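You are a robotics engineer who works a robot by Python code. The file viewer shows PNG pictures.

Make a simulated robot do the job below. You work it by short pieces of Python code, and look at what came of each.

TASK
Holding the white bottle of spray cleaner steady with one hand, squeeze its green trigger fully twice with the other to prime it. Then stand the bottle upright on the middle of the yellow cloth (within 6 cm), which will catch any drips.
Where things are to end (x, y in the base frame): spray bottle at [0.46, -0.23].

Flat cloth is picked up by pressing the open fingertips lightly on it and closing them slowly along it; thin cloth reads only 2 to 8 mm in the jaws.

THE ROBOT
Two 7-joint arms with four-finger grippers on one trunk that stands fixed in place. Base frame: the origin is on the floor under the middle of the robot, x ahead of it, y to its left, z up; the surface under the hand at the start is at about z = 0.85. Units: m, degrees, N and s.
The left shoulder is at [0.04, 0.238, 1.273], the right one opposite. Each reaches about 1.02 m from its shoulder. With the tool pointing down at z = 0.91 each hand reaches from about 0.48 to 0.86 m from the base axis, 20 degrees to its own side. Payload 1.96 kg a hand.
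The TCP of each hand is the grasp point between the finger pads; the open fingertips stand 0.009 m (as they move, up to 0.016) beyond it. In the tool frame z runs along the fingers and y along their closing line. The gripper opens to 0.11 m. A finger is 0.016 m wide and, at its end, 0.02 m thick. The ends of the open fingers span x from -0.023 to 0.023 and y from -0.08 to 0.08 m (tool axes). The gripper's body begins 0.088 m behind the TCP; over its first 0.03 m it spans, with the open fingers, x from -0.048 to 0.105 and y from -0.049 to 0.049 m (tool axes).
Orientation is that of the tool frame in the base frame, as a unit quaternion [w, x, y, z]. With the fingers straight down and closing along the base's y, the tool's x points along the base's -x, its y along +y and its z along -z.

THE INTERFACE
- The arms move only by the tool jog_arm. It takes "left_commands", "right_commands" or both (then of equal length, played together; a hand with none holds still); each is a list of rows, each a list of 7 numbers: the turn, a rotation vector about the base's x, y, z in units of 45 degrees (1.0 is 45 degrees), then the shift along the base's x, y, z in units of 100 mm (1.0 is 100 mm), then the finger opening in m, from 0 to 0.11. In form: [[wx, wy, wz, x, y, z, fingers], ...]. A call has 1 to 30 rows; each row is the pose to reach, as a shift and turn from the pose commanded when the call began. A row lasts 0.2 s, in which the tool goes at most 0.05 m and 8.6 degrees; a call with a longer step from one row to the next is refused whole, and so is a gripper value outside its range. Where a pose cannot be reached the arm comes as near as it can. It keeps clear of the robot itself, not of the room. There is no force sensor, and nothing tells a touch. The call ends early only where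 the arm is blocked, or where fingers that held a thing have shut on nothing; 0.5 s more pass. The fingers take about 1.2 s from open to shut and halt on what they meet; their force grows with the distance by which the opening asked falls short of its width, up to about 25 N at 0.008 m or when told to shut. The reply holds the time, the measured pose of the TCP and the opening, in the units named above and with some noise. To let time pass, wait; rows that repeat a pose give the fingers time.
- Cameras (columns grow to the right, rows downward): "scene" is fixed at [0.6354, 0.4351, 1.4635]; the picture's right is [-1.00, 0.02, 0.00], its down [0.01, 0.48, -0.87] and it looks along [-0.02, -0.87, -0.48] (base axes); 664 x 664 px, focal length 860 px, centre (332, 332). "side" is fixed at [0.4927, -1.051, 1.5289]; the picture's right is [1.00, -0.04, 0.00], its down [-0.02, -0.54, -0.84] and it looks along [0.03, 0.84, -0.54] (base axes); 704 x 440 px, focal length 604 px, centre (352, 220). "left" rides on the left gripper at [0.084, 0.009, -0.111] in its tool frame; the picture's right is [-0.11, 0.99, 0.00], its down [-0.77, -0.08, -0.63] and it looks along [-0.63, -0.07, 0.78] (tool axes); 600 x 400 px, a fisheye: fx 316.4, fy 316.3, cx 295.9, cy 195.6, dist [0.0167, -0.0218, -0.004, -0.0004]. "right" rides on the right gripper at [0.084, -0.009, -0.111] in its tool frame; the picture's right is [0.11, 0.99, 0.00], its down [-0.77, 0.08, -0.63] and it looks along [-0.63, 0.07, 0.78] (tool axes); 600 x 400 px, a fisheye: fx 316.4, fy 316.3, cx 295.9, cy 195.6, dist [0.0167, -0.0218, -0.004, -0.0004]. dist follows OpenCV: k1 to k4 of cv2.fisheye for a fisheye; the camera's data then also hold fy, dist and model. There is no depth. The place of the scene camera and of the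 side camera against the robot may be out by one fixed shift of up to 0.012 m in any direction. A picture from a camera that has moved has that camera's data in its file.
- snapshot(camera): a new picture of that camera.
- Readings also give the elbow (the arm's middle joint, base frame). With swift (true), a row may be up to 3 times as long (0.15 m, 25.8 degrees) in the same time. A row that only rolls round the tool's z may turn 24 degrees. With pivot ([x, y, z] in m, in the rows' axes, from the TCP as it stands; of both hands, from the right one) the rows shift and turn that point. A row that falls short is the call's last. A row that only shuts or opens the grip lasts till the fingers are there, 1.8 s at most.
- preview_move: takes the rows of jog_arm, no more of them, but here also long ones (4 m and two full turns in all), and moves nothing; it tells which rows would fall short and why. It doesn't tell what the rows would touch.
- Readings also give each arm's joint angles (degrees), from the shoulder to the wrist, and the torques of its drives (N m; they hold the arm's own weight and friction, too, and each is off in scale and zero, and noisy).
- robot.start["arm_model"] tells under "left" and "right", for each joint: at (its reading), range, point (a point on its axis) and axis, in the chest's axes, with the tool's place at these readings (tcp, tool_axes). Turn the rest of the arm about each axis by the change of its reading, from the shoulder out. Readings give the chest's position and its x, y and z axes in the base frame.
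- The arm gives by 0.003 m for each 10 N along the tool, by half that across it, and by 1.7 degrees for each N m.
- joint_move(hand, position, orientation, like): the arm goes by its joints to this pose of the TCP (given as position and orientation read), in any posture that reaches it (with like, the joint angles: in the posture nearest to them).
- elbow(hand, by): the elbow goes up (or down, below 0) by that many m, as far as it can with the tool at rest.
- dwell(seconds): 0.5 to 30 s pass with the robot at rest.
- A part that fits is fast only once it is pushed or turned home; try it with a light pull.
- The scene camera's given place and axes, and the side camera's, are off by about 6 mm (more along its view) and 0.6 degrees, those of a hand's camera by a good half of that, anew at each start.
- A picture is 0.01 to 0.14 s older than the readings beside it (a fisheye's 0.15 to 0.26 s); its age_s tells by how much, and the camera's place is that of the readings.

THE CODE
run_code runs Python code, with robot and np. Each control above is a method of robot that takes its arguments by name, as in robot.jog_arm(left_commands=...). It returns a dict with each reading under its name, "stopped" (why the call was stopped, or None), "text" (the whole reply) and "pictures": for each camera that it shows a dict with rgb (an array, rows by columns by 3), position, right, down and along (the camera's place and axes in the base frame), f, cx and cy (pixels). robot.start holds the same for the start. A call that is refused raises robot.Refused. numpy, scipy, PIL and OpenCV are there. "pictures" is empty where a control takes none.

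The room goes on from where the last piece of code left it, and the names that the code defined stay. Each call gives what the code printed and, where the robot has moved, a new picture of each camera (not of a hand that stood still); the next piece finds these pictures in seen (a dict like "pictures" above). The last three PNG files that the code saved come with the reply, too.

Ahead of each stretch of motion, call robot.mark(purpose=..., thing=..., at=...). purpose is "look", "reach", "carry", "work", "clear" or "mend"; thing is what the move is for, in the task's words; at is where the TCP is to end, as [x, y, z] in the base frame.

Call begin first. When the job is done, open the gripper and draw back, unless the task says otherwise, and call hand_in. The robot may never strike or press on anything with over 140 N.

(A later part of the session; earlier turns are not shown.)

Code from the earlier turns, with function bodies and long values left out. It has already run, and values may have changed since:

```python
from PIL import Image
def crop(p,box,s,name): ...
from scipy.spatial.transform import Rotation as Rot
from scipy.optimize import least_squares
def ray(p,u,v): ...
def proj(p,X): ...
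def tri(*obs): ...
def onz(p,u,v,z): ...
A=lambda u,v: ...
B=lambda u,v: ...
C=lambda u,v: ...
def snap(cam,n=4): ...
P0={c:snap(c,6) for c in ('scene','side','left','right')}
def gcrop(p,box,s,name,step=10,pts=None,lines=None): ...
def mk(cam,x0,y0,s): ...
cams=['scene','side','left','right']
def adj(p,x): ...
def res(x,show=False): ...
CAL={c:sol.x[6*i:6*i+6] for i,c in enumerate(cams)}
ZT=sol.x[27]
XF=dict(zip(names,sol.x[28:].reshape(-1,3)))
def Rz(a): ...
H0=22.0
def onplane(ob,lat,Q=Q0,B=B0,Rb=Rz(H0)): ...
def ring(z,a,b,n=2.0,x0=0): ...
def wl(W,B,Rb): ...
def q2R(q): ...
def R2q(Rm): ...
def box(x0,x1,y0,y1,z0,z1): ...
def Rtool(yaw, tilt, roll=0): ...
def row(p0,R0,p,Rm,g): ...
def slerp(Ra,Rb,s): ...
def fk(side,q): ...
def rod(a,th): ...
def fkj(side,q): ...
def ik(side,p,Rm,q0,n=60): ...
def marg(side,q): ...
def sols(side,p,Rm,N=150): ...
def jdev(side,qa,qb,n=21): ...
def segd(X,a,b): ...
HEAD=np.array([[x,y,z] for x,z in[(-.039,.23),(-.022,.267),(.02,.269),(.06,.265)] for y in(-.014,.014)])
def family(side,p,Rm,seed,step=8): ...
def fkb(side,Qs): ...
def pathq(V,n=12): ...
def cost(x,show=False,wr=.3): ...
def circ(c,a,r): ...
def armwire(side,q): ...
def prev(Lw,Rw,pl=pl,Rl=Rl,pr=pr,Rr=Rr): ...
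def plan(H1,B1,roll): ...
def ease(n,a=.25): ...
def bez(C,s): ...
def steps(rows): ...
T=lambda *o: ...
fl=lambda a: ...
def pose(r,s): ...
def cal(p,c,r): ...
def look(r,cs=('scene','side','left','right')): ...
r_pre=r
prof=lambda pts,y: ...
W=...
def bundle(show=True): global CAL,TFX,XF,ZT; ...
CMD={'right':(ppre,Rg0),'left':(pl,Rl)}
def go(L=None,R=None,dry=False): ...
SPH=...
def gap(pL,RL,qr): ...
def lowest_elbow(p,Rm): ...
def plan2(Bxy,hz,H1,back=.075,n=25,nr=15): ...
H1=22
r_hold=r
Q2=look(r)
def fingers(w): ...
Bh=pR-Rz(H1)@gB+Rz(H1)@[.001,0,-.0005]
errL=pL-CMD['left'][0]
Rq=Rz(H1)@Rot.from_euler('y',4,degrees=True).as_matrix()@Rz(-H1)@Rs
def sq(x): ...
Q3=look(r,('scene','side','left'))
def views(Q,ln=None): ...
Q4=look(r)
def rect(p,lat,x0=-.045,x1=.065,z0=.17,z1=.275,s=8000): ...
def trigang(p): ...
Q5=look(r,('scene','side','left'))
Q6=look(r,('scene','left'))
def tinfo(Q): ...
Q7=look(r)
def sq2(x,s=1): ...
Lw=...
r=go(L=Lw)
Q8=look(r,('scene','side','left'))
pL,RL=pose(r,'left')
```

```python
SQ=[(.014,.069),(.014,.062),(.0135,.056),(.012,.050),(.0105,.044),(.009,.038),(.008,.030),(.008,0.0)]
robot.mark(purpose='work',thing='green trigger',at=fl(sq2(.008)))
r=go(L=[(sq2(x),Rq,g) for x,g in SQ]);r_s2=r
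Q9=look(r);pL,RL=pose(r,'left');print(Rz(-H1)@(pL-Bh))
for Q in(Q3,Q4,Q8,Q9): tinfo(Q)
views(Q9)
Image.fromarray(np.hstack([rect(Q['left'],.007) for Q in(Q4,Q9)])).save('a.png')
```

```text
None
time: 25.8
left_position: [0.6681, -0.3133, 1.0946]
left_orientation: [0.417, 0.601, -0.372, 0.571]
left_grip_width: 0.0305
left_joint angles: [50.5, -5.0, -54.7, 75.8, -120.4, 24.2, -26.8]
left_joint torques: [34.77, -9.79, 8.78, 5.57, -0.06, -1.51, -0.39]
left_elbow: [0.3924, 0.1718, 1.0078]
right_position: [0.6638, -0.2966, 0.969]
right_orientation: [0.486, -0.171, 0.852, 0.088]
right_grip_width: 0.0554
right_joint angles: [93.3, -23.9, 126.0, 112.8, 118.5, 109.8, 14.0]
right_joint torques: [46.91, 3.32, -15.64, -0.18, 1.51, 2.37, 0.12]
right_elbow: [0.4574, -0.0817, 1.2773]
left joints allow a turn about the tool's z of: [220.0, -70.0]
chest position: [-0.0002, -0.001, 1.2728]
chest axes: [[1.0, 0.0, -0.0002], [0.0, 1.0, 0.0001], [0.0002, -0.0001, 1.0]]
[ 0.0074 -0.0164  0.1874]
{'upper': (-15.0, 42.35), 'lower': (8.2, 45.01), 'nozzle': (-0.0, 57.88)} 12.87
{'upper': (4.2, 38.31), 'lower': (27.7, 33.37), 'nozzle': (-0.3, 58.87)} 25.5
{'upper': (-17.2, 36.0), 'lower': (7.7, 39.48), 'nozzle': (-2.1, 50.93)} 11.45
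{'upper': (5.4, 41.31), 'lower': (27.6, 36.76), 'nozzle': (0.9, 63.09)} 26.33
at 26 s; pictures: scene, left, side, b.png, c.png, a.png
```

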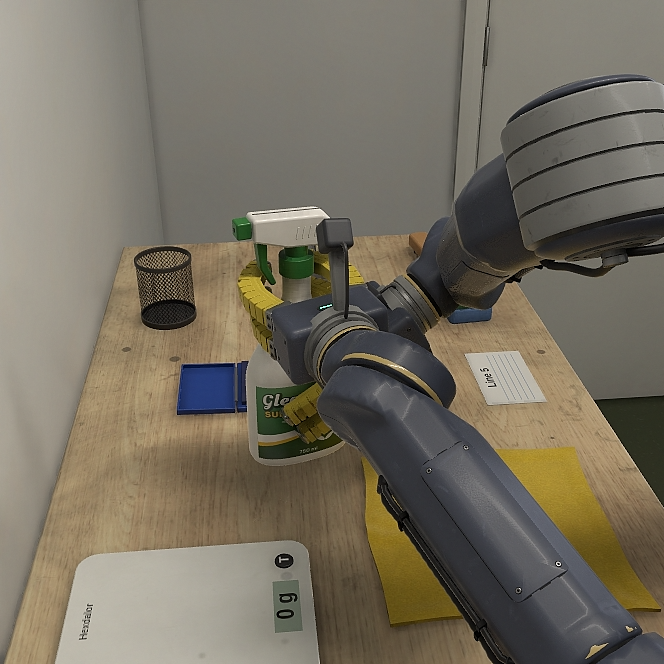

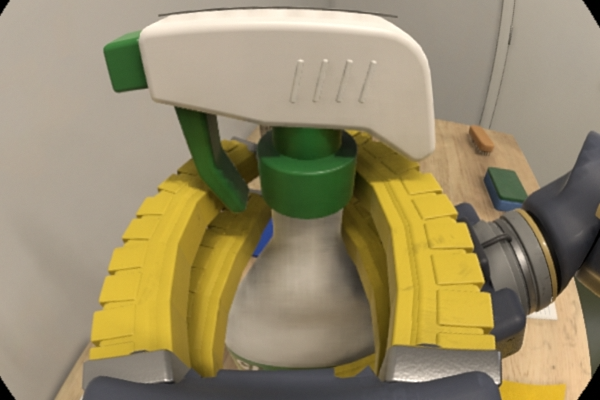

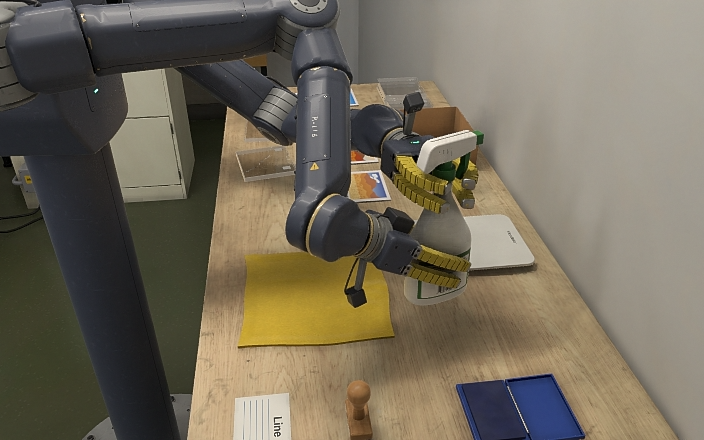

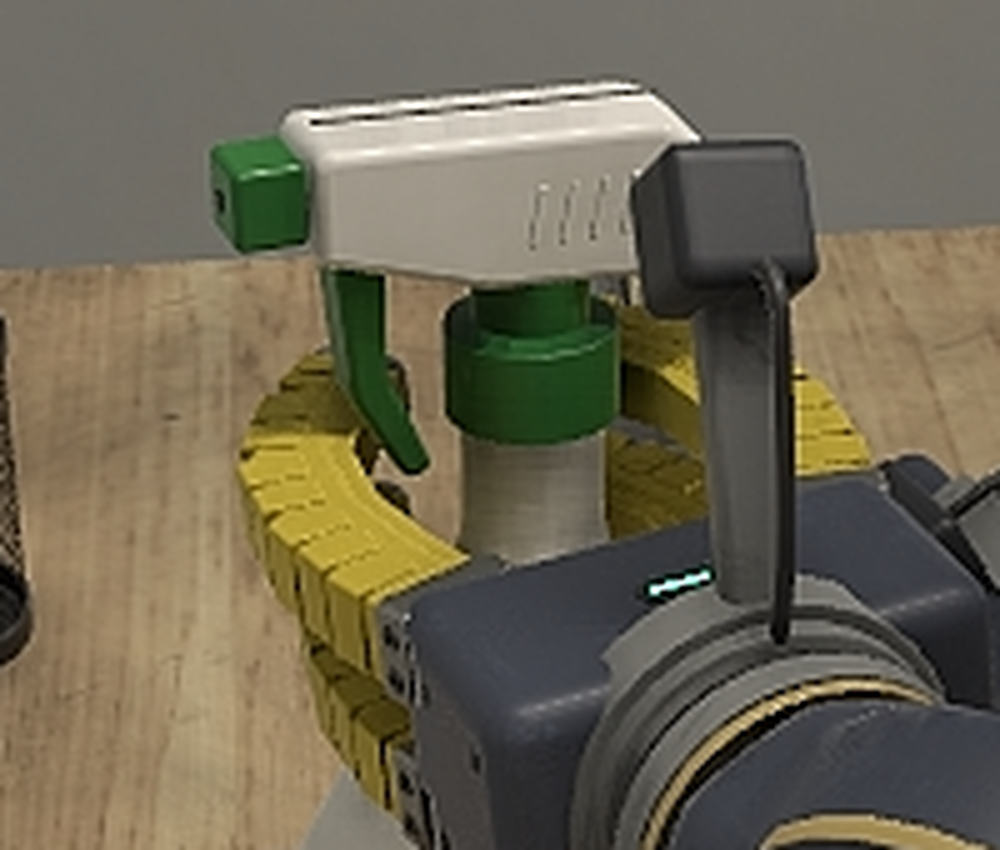

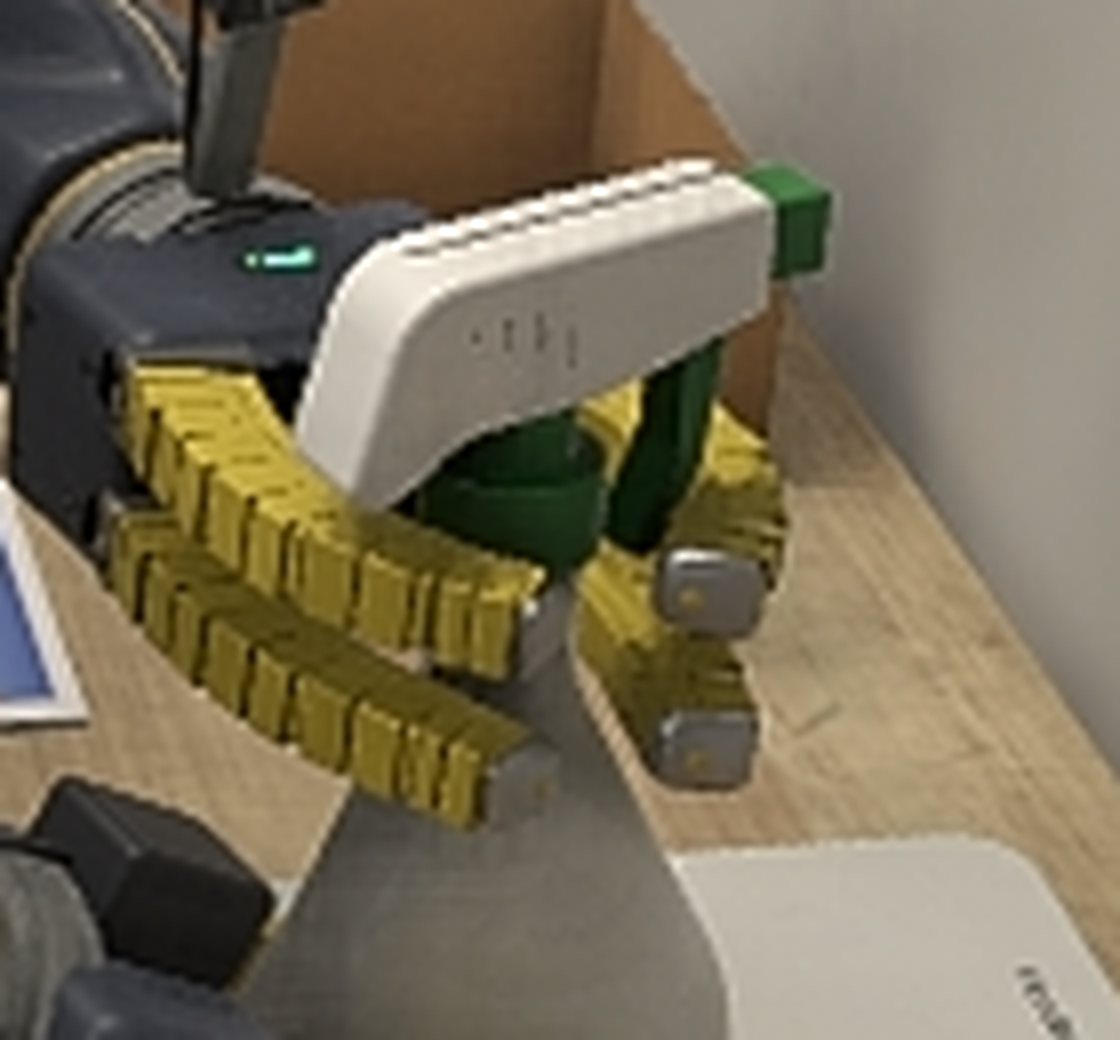

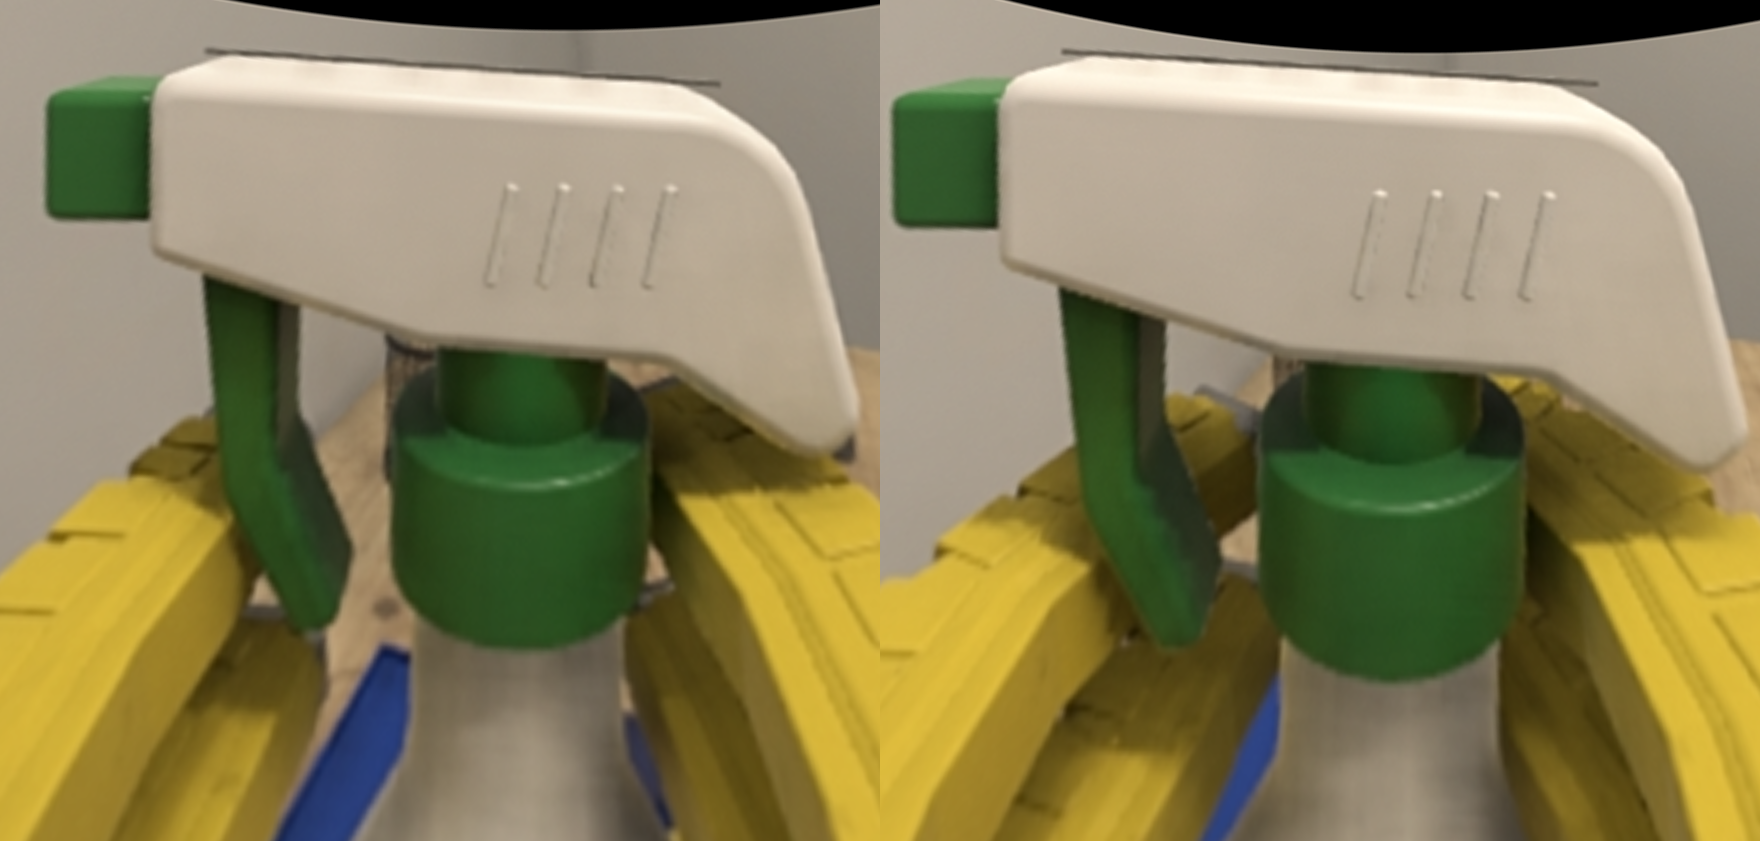

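```python
pe=np.array([.615,-.085,1.115]);p0=sq2(.015)
Lw=[(sq2(x),Rq,g) for x,g in[(.010,.038),(.012,.046),(.014,.054),(.0155,.061),(.0155,.069),(.015,.083)]]
Lw+=[(bez([p0,p0-Rq[:,2]*.15,pe],s),Rq,.088) for s in ease(11,.4)]
q=np.array(r['left_joint angles'])
for w in Lw:q,e=ik('left',w[0],w[1],q)
print(q.round(0),fkj('left',q)[2][3],lowest_elbow(pe,Rq))
robot.mark(purpose='clear',thing='green trigger',at=fl(pe))
r=go(L=Lw)
Q10=look(r);pR,RR=pose(r,'right');ln=wl(W,Bh,Rz(H1))
gcrop(Q10['left'],(180,0,440,300),3,'a.png',0,lines=ln)
gcrop(Q10['scene'],(215,190,415,480),4,'b.png',0,lines=ln)
gcrop(Q10['side'],(370,110,520,320),5,'c.png',0,lines=ln)
```

```text
[  43.   23.  -48.  107. -117.   32.  -22.] [0.3428 0.385  0.9836] 0.8953620538453128
None
time: 29.7
left_position: [0.6155, -0.0864, 1.1132]
left_orientation: [0.414, 0.599, -0.376, 0.572]
left_grip_width: 0.0892
left_joint angles: [43.8, 22.8, -48.8, 106.7, -116.1, 31.0, -22.7]
left_joint torques: [30.07, -2.75, 8.95, 3.39, 0.28, -0.9, -0.24]
left_elbow: [0.3449, 0.3858, 0.986]
right_position: [0.6633, -0.2966, 0.9687]
right_orientation: [0.484, -0.165, 0.854, 0.095]
right_grip_width: 0.056
right_joint angles: [93.4, -23.5, 126.1, 112.6, 118.0, 109.9, 14.8]
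right_joint torques: [49.81, -0.57, -15.71, -1.08, 1.61, 2.66, -0.15]
right_elbow: [0.4562, -0.0851, 1.2781]
left joints allow a turn about the tool's z of: [220.0, -210.0]
chest position: [-0.0002, -0.001, 1.2728]
chest axes: [[1.0, 0.0, -0.0003], [0.0, 1.0, 0.0001], [0.0003, -0.0001, 1.0]]
at 30 s; pictures: scene, left, side, a.png, b.png, c.png
```

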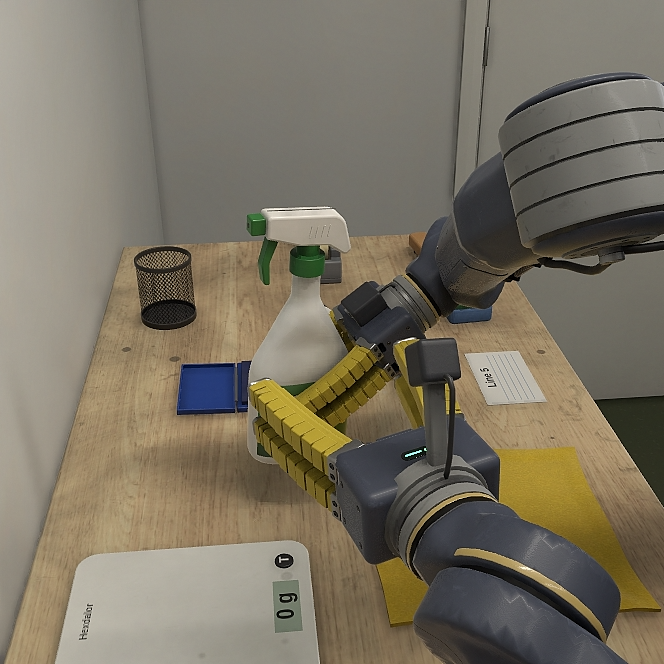

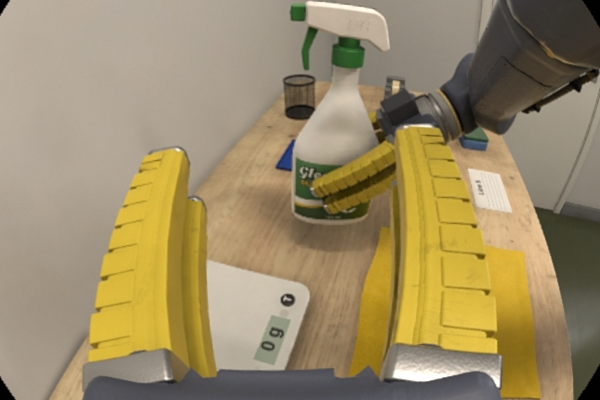

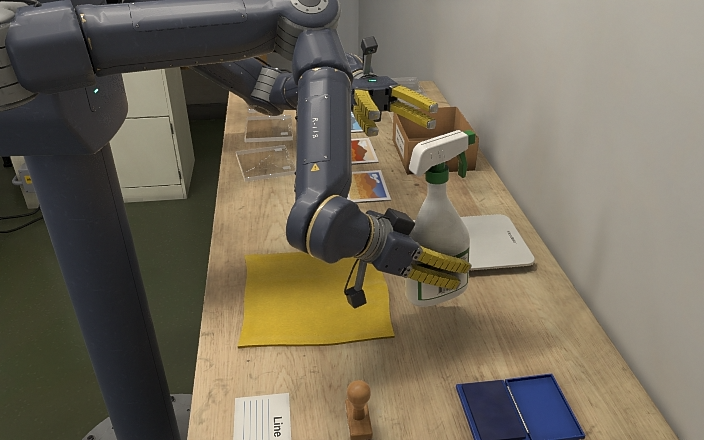

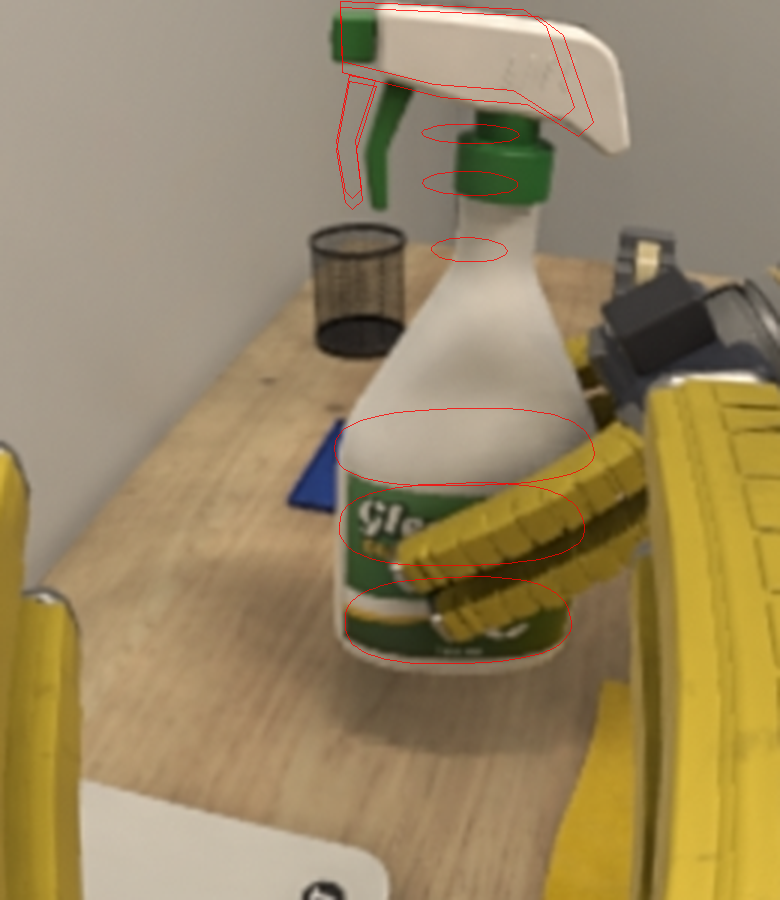

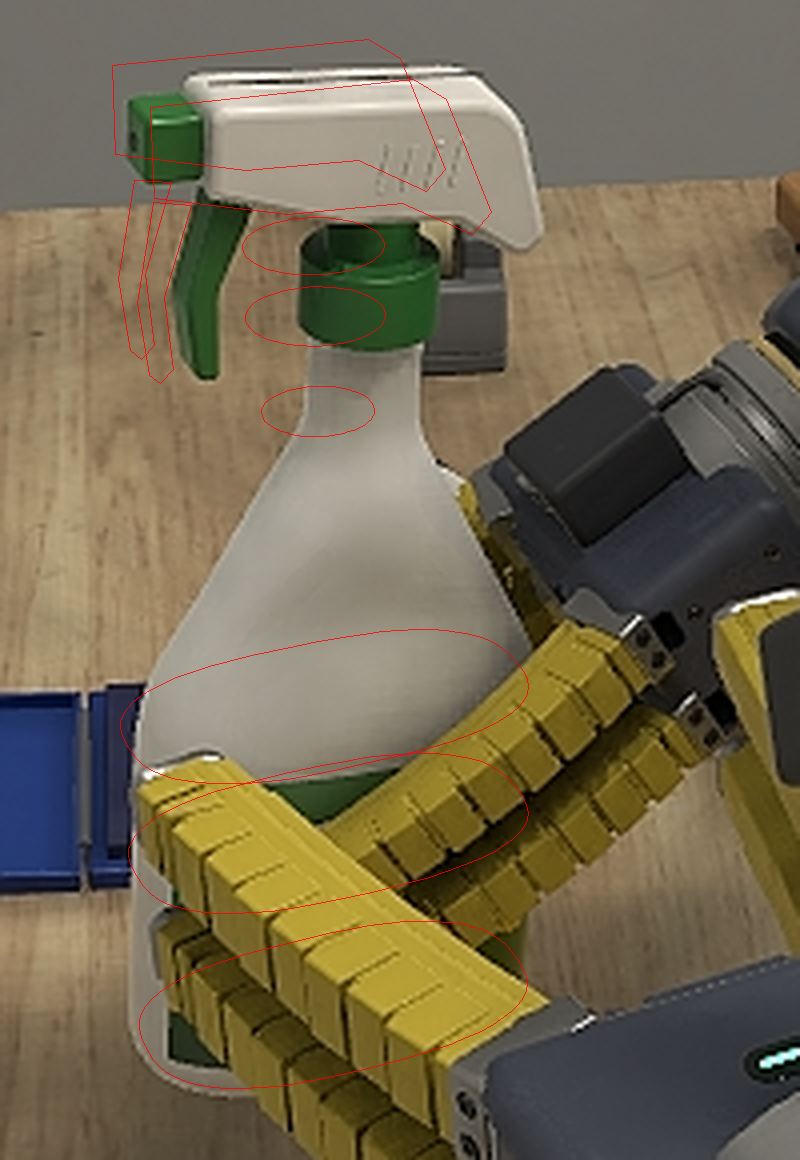

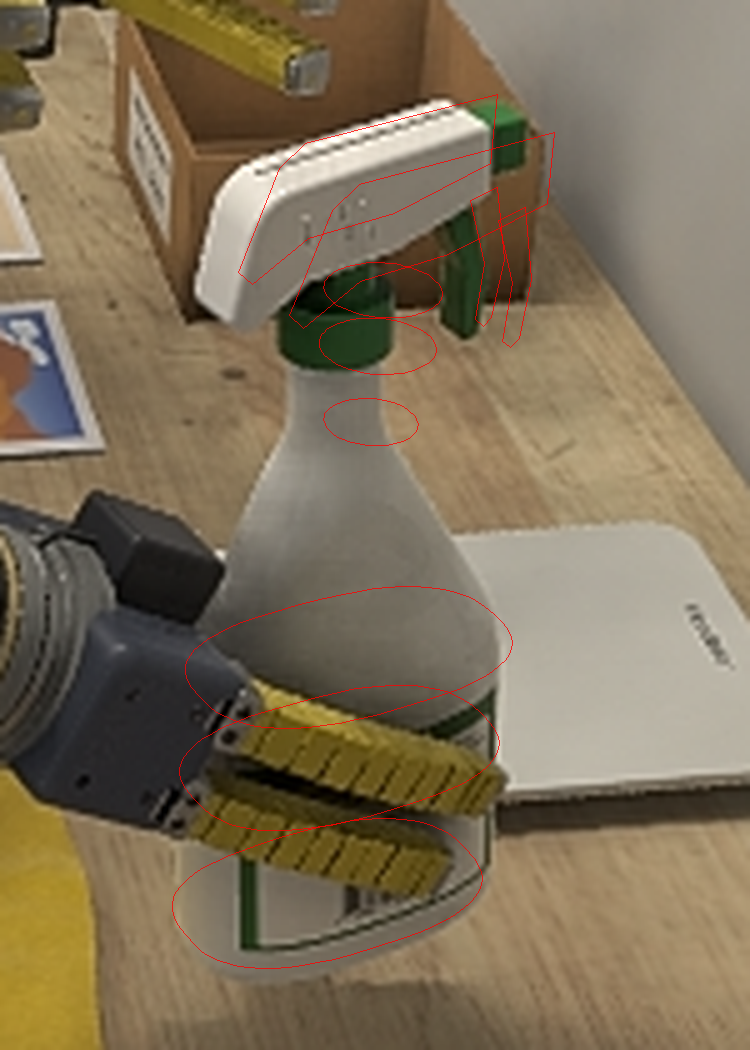

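```python
Q0={c:adj(P0[c],CAL[c]) for c in cams}
B0f=np.array([.8225,-.3857,ZT]);loc=lambda X:Rz(-H0)@(X-B0f)
se=mk('scene',215,190,4);de=mk('side',370,110,5);le=mk('left',180,0,3)
lab_b=onplane(mk('side',500,180,5)(177,907),-.0205,Q0,B0f);lab_bt=onplane(mk('side',500,180,5)(214,736),-.0205,Q0,B0f)
lab_f=onplane(mk('scene',60,210,4)(233,968),.0205,Q0,B0f);lab_ft=onplane(mk('scene',60,210,4)(195,707),.0205,Q0,B0f)
print(lab_b,lab_bt,lab_f,lab_ft,[loc(XF[k]) for k in('seamF','seamB','trig','colB','tail')])
OB=[(loc(XF['seamF']),[se(208,83),de(470,111)]),(loc(XF['seamB']),[se(467,73),de(257,172)]),(loc(XF['trig']),[se(200,366),de(459,329),le(378,204)]),
(np.array([0,0,.205]),[se(368,323),de(335,342),le(503,191)]),(lab_b,[de(240,948)]),(lab_f,[se(168,1060),le(347,630)]),(lab_ft,[le(347,473)])]
def fres(x):
    Rb=Rz(H1)@Rot.from_rotvec(x[3:]).as_matrix()
    return np.concatenate([proj(Q10[c],x[:3]+Rb@X)[0]-[u,v] for X,ob in OB for c,u,v in ob])
s=least_squares(fres,np.r_[Bh,0,0,0],loss='soft_l1',x_scale=.01);print(s.fun.round(1),Rz(-H1)@(s.x[:3]-Bh),np.degrees(s.x[3:]))
Bn=s.x[:3];Rn=Rz(H1)@Rot.from_rotvec(s.x[3:]).as_matrix();ln=wl(W,Bn,Rn)
gcrop(Q10['left'],(180,0,440,300),3,'a.png',0,lines=ln)
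gcrop(Q10['scene'],(215,190,415,480),3,'b.png',0,lines=ln)
Image.fromarray(np.hstack([Q['right']['rgb'][:,150:470] for Q in(Q2,Q10)])).resize((1280,800),Image.LANCZOS).save('c.png')
gT=Rn.T@(pR-Bn);gR=Rn.T@RR;print(gT)
qr=np.array(r['right_joint angles'])
for H2 in(75,85,95,105):
    Bv=np.array([.46,-.232,ZT+.004+.02]);fam=family('right',Bv+Rz(H2)@gT,Rz(H2)@gR,[100,-10,140,125,81,125,-40],step=4)
    for q in fam[:9:4]:
        p,Rm,pts=fkb('right',np.linspace(qr,q,13));Rb=Rm@gR.T;Bp=p-Rb@gT
        cl=[segd(HEAD@Rb[i].T+Bp[i],pts[i,4]-(pts[i,5]-pts[i,4])*.3,pts[i,5]) for i in range(13)]
        print(H2,q.round(0),'fore min/end',round(min(cl),3),round(cl[-1],3),'max tilt',np.degrees(np.arccos(Rb[:,2,2].min())).round(1),'min z',(Bp[:,2].min()-ZT).round(3),np.round(jdev('right',qr,q)[:2],3))
```

```text
[-0.0458 -0.0205  0.016 ] [-0.0464 -0.0205  0.0843] [0.0494 0.0205 0.0132] [0.0487 0.0205 0.1004] [array([0.0405, 0.0001, 0.269 ]), array([-0.0237, -0.0001,  0.2656]), array([ 0.0406, -0.0003,  0.1988]), array([-0.0003,  0.0012,  0.205 ]), array([-0.0357,  0.0013,  0.2256])]
[-0.3  0.2 -1.2 -0.8  2.   0.5  0.5 -0.3 -0.6 -0.1  0.1  0.3  1.  -0.8 -1.   0.3  0.2  0.7 -0.9 -0.2 -0.2  0.2  0.3  0.  -0.5  1.3  1.2 -1.4] [ 0.0024 -0.0019 -0.0004] [-2.3663 -3.382  -1.5252]
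[0.0104 0.0005 0.0615]
75 [104.  -4. 147. 118.  61. 109. -40.] fore min/end 0.086 0.086 max tilt 8.3 min z 0.007 [0.037 1.074]
75 [100.  -9. 141. 118.  58. 120. -45.] fore min/end 0.065 0.065 max tilt 7.5 min z 0.01 [0.03 1.05]
75 [ 97. -13. 135. 118.  54. 132. -51.] fore min/end 0.045 0.045 max tilt 6.8 min z 0.013 [0.026 1.036]
85 [104.  -4. 147. 113.  53. 107. -39.] fore min/end 0.089 0.09 max tilt 9.0 min z 0.005 [0.037 1.073]
85 [101.  -9. 141. 113.  51. 118. -45.] fore min/end 0.07 0.07 max tilt 8.1 min z 0.008 [0.032 1.056]
85 [ 97. -13. 135. 113.  47. 129. -51.] fore min/end 0.05 0.05 max tilt 7.6 min z 0.011 [0.029 1.047]
95 [104.  -5. 147. 108.  46. 107. -39.] fore min/end 0.09 0.091 max tilt 9.4 min z 0.003 [0.039 1.081]
95 [101.  -9. 141. 108.  44. 116. -45.] fore min/end 0.074 0.074 max tilt 8.7 min z 0.006 [0.036 1.071]
95 [ 97. -13. 135. 108.  41. 127. -52.] fore min/end 0.054 0.054 max tilt 8.2 min z 0.009 [0.035 1.066]
105 [104.  -6. 147. 104.  38. 107. -40.] fore min/end 0.089 0.09 max tilt 9.8 min z 0.001 [0.044 1.103]
105 [100. -11. 140. 104.  37. 117. -47.] fore min/end 0.072 0.072 max tilt 9.0 min z 0.004 [0.043 1.097]
105 [ 96. -15. 134. 104.  35. 128. -55.] fore min/end 0.054 0.055 max tilt 8.7 min z 0.007 [0.043 1.095]
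at 30 s; pictures: a.png, b.png, c.png
```

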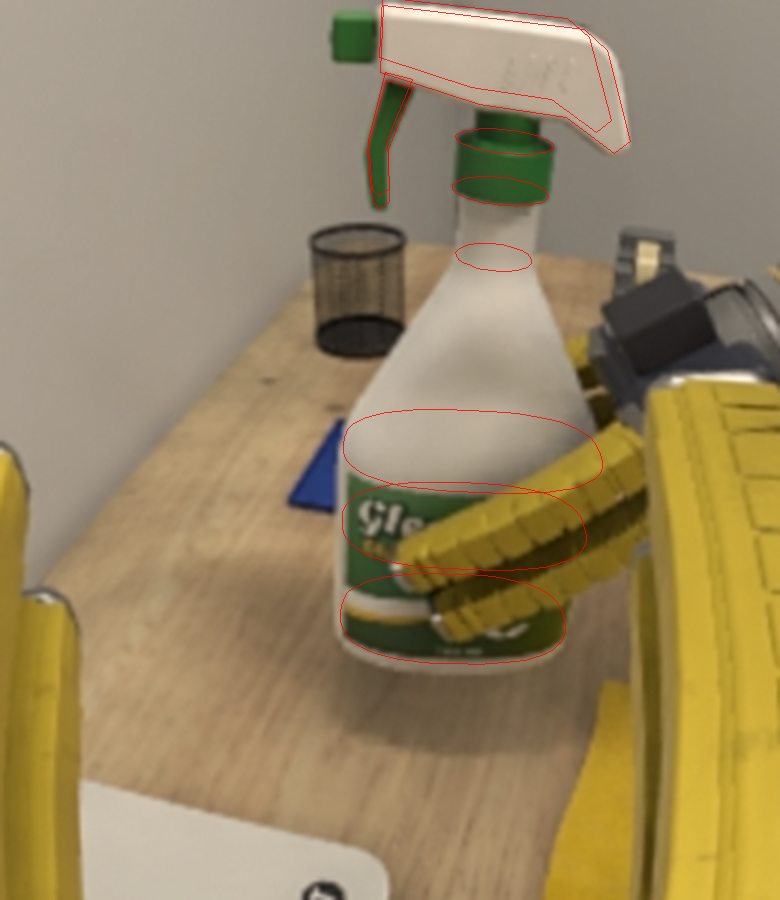

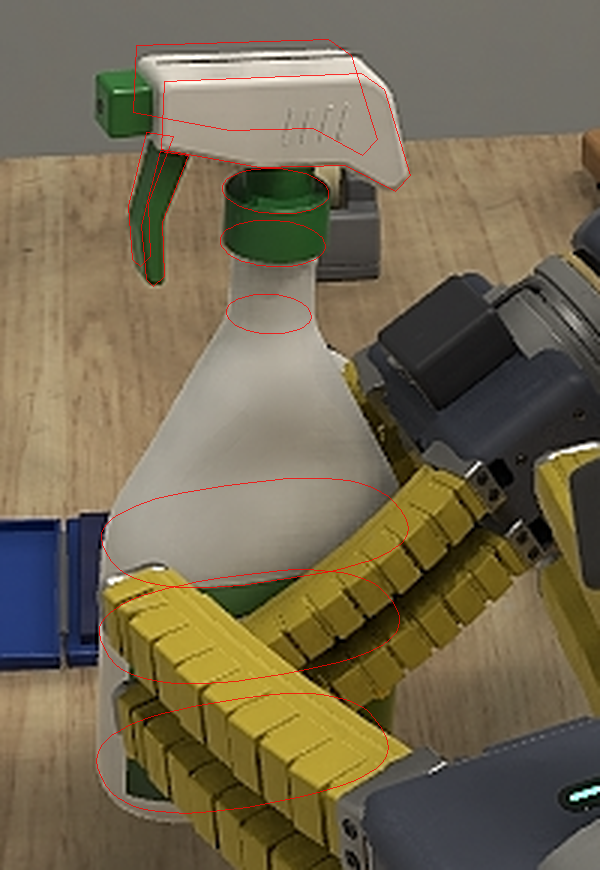

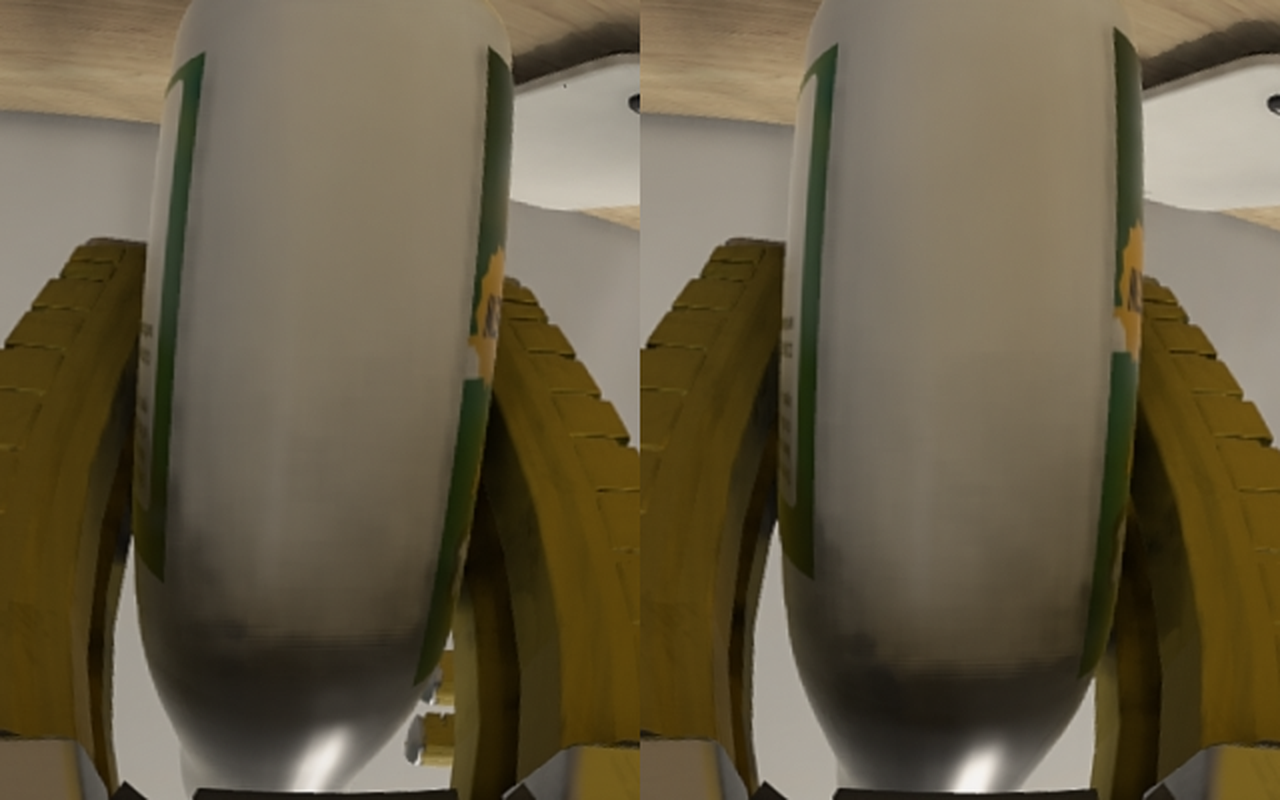

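```python
Rn=Rz(H1)@Rot.from_rotvec([-2.0,-3.4,-1.0],degrees=True).as_matrix();gR=Rn.T@RR
H2=92;B2=np.array([.462,-.235,ZT+.004]);Rp=Rz(H2)@gR;pp=B2+Rz(H2)@gT;pover=pp+[0,0,.045]
fam=family('right',pover,Rp,[100,-10,140,125,81,125,-40],step=2);qo=min(fam,key=lambda q:abs(q[2]-146.5))
p,Rm,pts=fkb('right',np.linspace(qr,qo,21));Rb=Rm@gR.T;Bp=p-Rb@gT
BP=np.vstack(W+[ring(0,.05,.028,2.6),HEAD]);pL,RL=pose(r,'left');XL=SPH[:,:3]@RL.T+pL
low=min((BP@Rb[i].T+Bp[i])[:,2].min() for i in range(21))-ZT
dl=min((np.linalg.norm(XL[:,None]-(BP@Rb[i].T+Bp[i])[None],axis=2).min(1)-SPH[:,3]).min() for i in range(21))
ds=min((np.linalg.norm(SPH[:,:3]@Rm[i].T+p[i]-XF['stamp'],axis=1)-SPH[:,3]-.016).min() for i in range(21))
cl=min(segd(HEAD@Rb[i].T+Bp[i],pts[i,4]-(pts[i,5]-pts[i,4])*.3,pts[i,5]) for i in range(21))-.042
print(qo.round(1),'table',low,'left hand',dl,'stamp',ds,'forearm',cl)
assert low>.015 and dl>.03 and ds>.02 and cl>.03
robot.mark(purpose='carry',thing='spray bottle',at=fl(pp))
r=robot.joint_move(hand='right',position=fl(pover),orientation=R2q(Rp),like=fl(qo));CMD['right']=(pover,Rp)
print(r['text'],pover,R2q(Rp))
```

```text
[107.3  -4.4 146.5 111.6  46.5 107.  -38.5] table 0.010432935212726924 left hand 0.04592541514255672 stamp 0.10834108926071467 forearm 0.0471750409279292
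Traceback (most recent call last):
  File "code39", line 12, in <module>
    assert low>.015 and dl>.03 and ds>.02 and cl>.03
           ^^^^^^^^^^^^^^^^^^^^^^^^^^^^^^^^^^^^^^^^^
AssertionError
at 30 s; pictures: none, as the robot has not moved
```

```python
H2=90;Rp=Rz(H2)@gR;pp=B2+Rz(H2)@gT;pover=pp+[0,0,.06]
fam=family('right',pover,Rp,[100,-10,140,125,81,125,-40],step=2);qo=min(fam,key=lambda q:abs(q[2]-146.5))
p,Rm,pts=fkb('right',np.linspace(qr,qo,21));Rb=Rm@gR.T;Bp=p-Rb@gT
low=min((BP@Rb[i].T+Bp[i])[:,2].min() for i in range(21))-ZT
dl=min((np.linalg.norm(XL[:,None]-(BP@Rb[i].T+Bp[i])[None],axis=2).min(1)-SPH[:,3]).min() for i in range(21))
cl=min(segd(HEAD@Rb[i].T+Bp[i],pts[i,4]-(pts[i,5]-pts[i,4])*.3,pts[i,5]) for i in range(21))-.042
print(qo.round(1),'table',low,'left hand',dl,'forearm',cl)
assert low>.015 and dl>.03 and cl>.03
robot.mark(purpose='carry',thing='spray bottle',at=fl(pp))
r=robot.joint_move(hand='right',position=fl(pover),orientation=R2q(Rp),like=fl(qo));CMD['right']=(pover,Rp)
print(r['text'],pover,R2q(Rp))
```

```text
[109.7  -3.9 146.8 113.6  47.1 106.  -37.2] table 0.018527234678228366 left hand 0.049894570323473025 forearm 0.04861647349139039
time: 32.3
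left_position: [0.6155, -0.0868, 1.113]
left_orientation: [0.415, 0.599, -0.377, 0.572]
left_grip_width: 0.0892
left_joint angles: [43.8, 22.8, -48.9, 106.6, -116.0, 31.0, -22.8]
left_joint torques: [29.56, -2.03, 9.24, 3.09, 0.12, -0.78, -0.24]
left_elbow: [0.3449, 0.3858, 0.986]
right_position: [0.4614, -0.226, 0.978]
right_orientation: [0.316, -0.624, 0.625, 0.346]
right_grip_width: 0.056
right_joint angles: [109.4, -4.1, 146.4, 113.5, 46.9, 106.8, -37.6]
right_joint torques: [45.42, -1.48, -7.02, -1.74, -0.37, 2.26, -0.2]
right_elbow: [0.4654, -0.2237, 1.3941]
chest position: [-0.0002, -0.0011, 1.2728]
chest axes: [[1.0, 0.0, -0.0003], [0.0, 1.0, 0.0002], [0.0003, -0.0002, 1.0]] [ 0.4615 -0.2246  0.9775] [0.31592262501640417, -0.6236122874204237, 0.6264785013665363, 0.344710454304116]
at 32 s; pictures: scene, right, side
```

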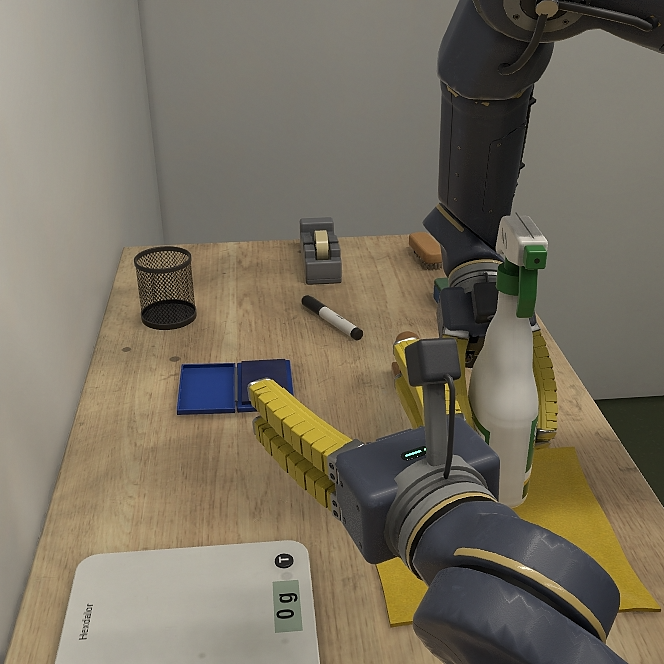

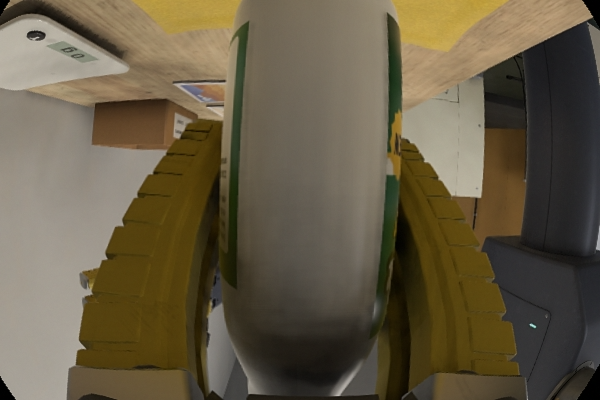

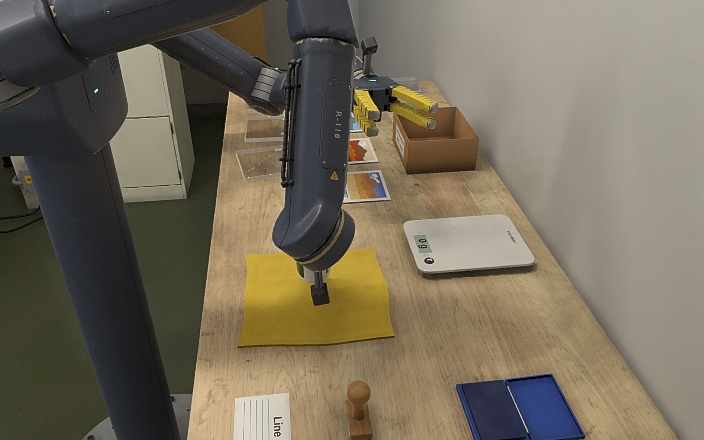

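```python
Q11=look(r);pR,RR=pose(r,'right');Rb=RR@gR.T;Bn=pR-Rb@gT;ln=wl(W,Bn,Rz(H2));print(Bn,Rb[:,2])
gcrop(Q11['scene'],(440,195,580,530),3,'a.png',0,lines=ln)
gcrop(Q11['left'],(420,0,600,300),3,'b.png',0,lines=ln)
gcrop(Q11['side'],(260,200,380,330),6,'c.png',0,lines=wl([ring(0.003,.051,.029,2.6)],Bn,Rz(H2)))
```

```text
[ 0.4619 -0.2363  0.9165] [ 0.0003 -0.0025  1.    ]
at 32 s; pictures: a.png, b.png, c.png
```

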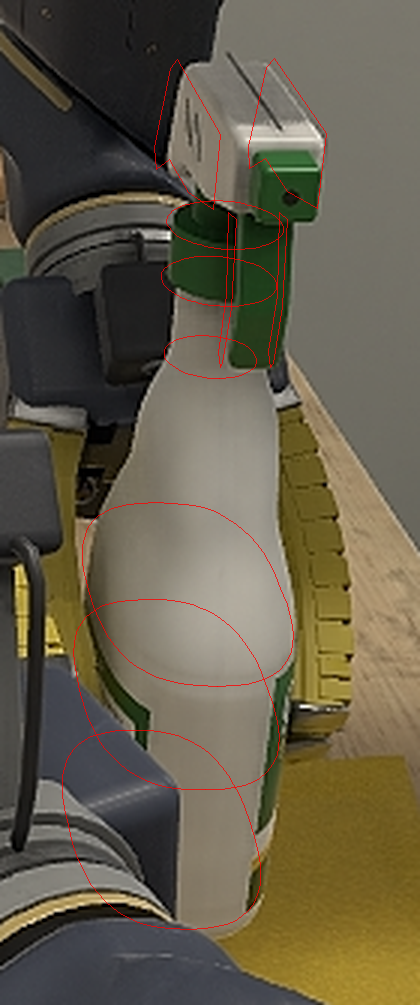

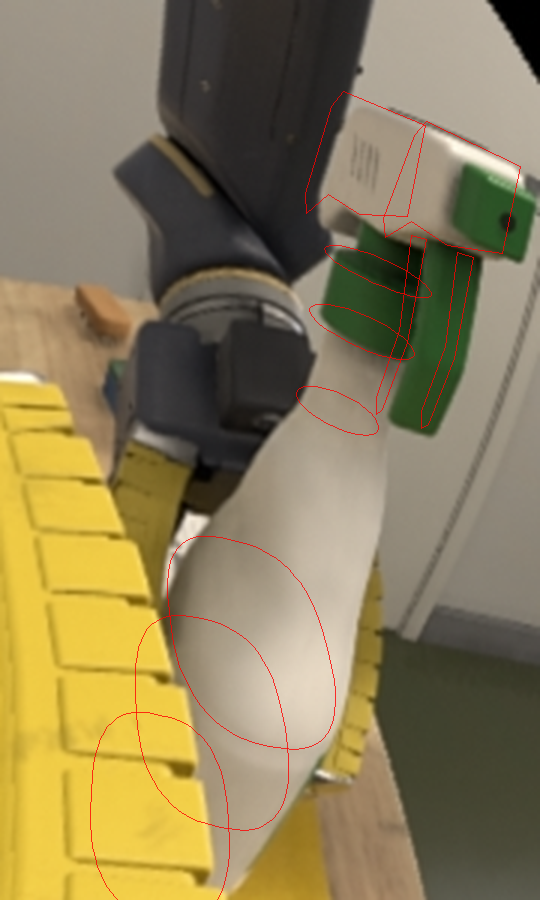

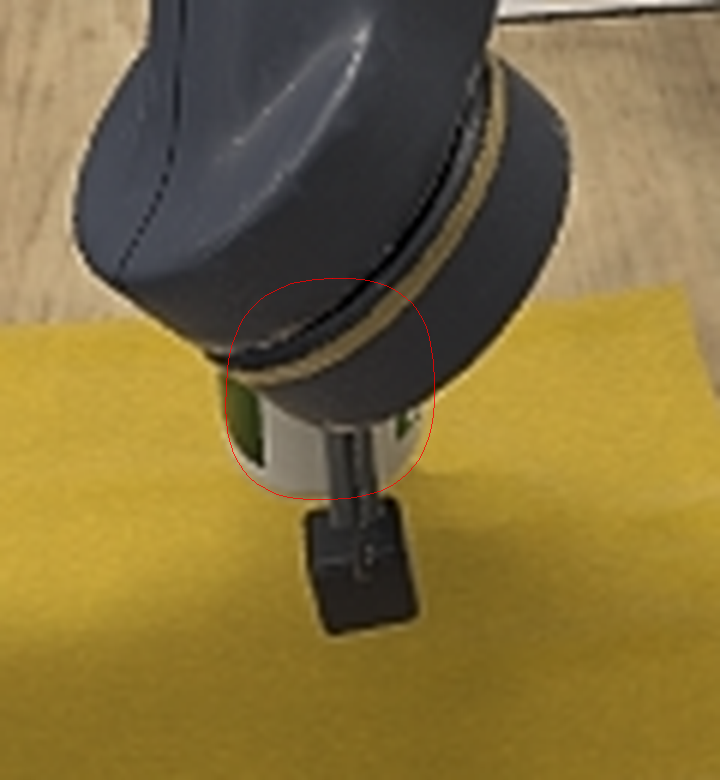

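```python
pdown=pover+[0,0,-.0625]
robot.mark(purpose='carry',thing='spray bottle',at=fl(pdown))
r=go(R=[(pover+[0,0,dz],Rp,0.) for dz in(-.022,-.045,-.057,-.0625)])
q=np.array(r['right_joint angles']);pts=fkj('right',q)[2];print('forearm gap',segd(HEAD@Rz(H2).T+B2,pts[4]-(pts[5]-pts[4])*.3,pts[5])-.042,pdown)
```

```text
None
time: 33.5
left_position: [0.6152, -0.0867, 1.1132]
left_orientation: [0.415, 0.599, -0.377, 0.572]
left_grip_width: 0.0892
left_joint angles: [43.8, 22.8, -48.9, 106.6, -116.1, 31.0, -22.8]
left_joint torques: [30.72, -1.65, 9.23, 3.38, 0.17, -0.86, -0.21]
left_elbow: [0.3428, 0.3884, 0.9862]
right_position: [0.4632, -0.2237, 0.9169]
right_orientation: [0.316, -0.623, 0.627, 0.344]
right_grip_width: 0.056
right_joint angles: [97.8, -9.3, 140.4, 109.0, 49.3, 118.5, -46.0]
right_joint torques: [43.95, -0.56, -9.04, -0.97, -0.08, 1.6, -0.3]
right_elbow: [0.4823, -0.1875, 1.309]
right joints allow a turn about the tool's z of: [250.0, -130.0]
chest position: [-0.0006, -0.0009, 1.2728]
chest axes: [[1.0, -0.0001, 0.0001], [0.0001, 1.0, 0.0], [-0.0001, 0.0, 1.0]]
forearm gap 0.02599650486565456 [ 0.4615 -0.2246  0.915 ]
at 34 s; pictures: scene, right, side
```

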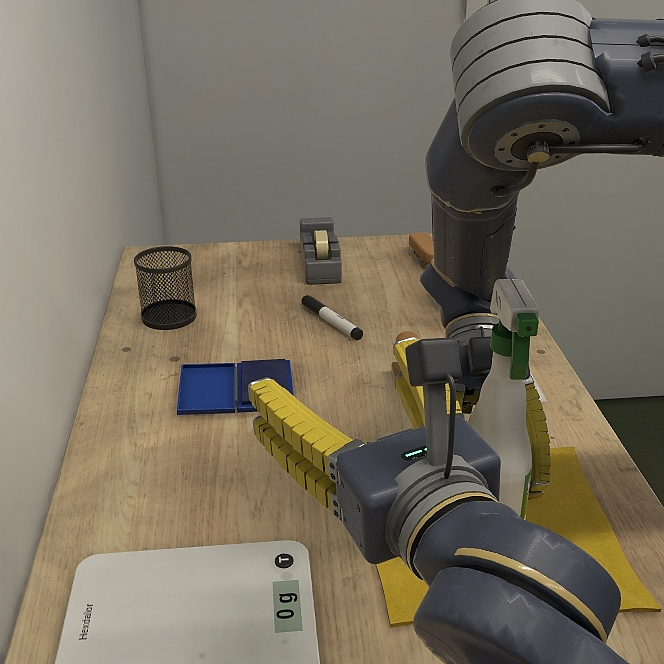

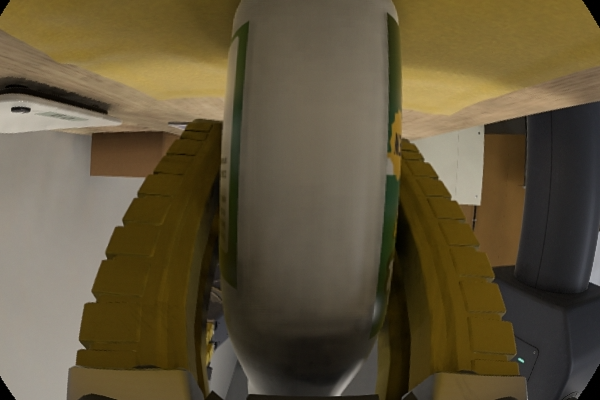

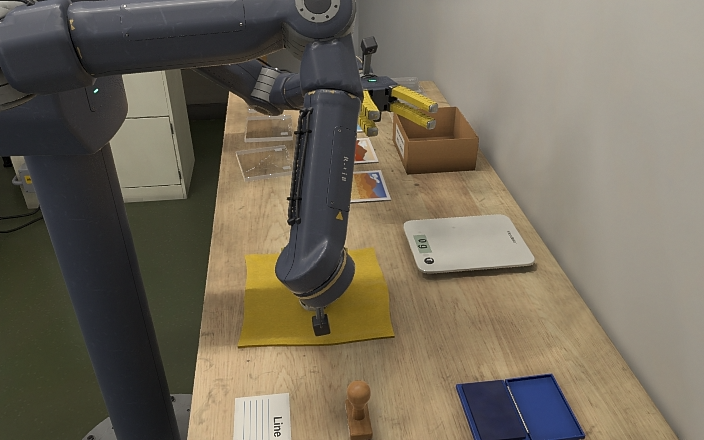

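```python
def tq(q,Wb):
    p,Rm,pts,J=fkj('right',np.array(q));ax=J[3:].T/.3
    f=lambda X,w:np.einsum('ij,ij->i',ax,np.cross(X-pts,[0,0,w]))
    return (f(p-Rm[:,2]*.13,11)+f(p-Rm@gR.T@[.01,0,-.01],Wb))[4:6].round(2)
print('empty',tq(r_pre['right_joint angles'],0),r_pre['right_joint torques'][4:6])
print('held',tq(r_hold['right_joint angles'],9),r_hold['right_joint torques'][4:6])
print('over',tq([109.4,-4.1,146.4,113.5,46.9,106.8,-37.6],9),[-.37,2.26])
print('now if held',tq(q,9),'if free',tq(q,0),r['right_joint torques'][4:6])
pback=pdown-Rp[:,2]*.15+[0,0,.01]
Rw=[(pdown,Rp,.105)]+[(pdown+(pback-pdown)*s,Rp,.105) for s in(.08,.24,.44,.64,.82,.94,1)]
for dr in(1.6,3):
    qq=q.copy();o=[]
    for w in Rw:
        qq,e=ik('right',w[0],w[1],qq);n=np.linalg.svd(fkj('right',qq)[3])[2][-1];qq,e=ik('right',w[0],w[1],qq-n/n[2]*dr)
        pts=fkj('right',qq)[2];o.append(segd(HEAD@Rz(H2).T+B2,pts[4]-(pts[5]-pts[4])*.3,pts[5])-.042)
    print(np.round(o,3),qq.round(0),pts[3],np.linalg.norm(HEAD@Rz(H2).T+B2-pts[3],axis=1).min())
print('stamp',min((np.linalg.norm(SPH[:,:3]@Rp.T+w[0]-XF['stamp'],axis=1)-SPH[:,3]-.016).min() for w in Rw))
go(R=Rw,dry=True)
Q12=look(r,('side','left'));gcrop(Q12['side'],(280,280,360,350),10,'a.png',0);gcrop(Q12['left'],(400,0,600,400),2,'b.png',0)
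```

```text
empty [0.59 0.75] [0.53, 1.16]
held [1.98 2.17] [1.69, 2.75]
over [-0.27  1.65] [-0.37, 2.26]
now if held [-0.38  1.43] if free [-0.13  0.51] [-0.08, 1.6]
[0.02  0.027 0.046 0.071 0.095 0.116 0.127 0.13 ] [100.  -2. 123. 104.  21. 144. -63.] [ 0.48   -0.2498  1.3292] 0.20640865905482444
[0.016 0.019 0.033 0.053 0.073 0.088 0.095 0.101] [ 95.  -5. 117. 104.   8. 164. -82.] [ 0.4831 -0.2292  1.294 ] 0.16974172171388238
stamp 0.06516951072417979
preview: every row is in reach [(np.float64(0.031169347497935963), np.float64(0.0))]
at 34 s; pictures: scene, side, a.png, b.png
```

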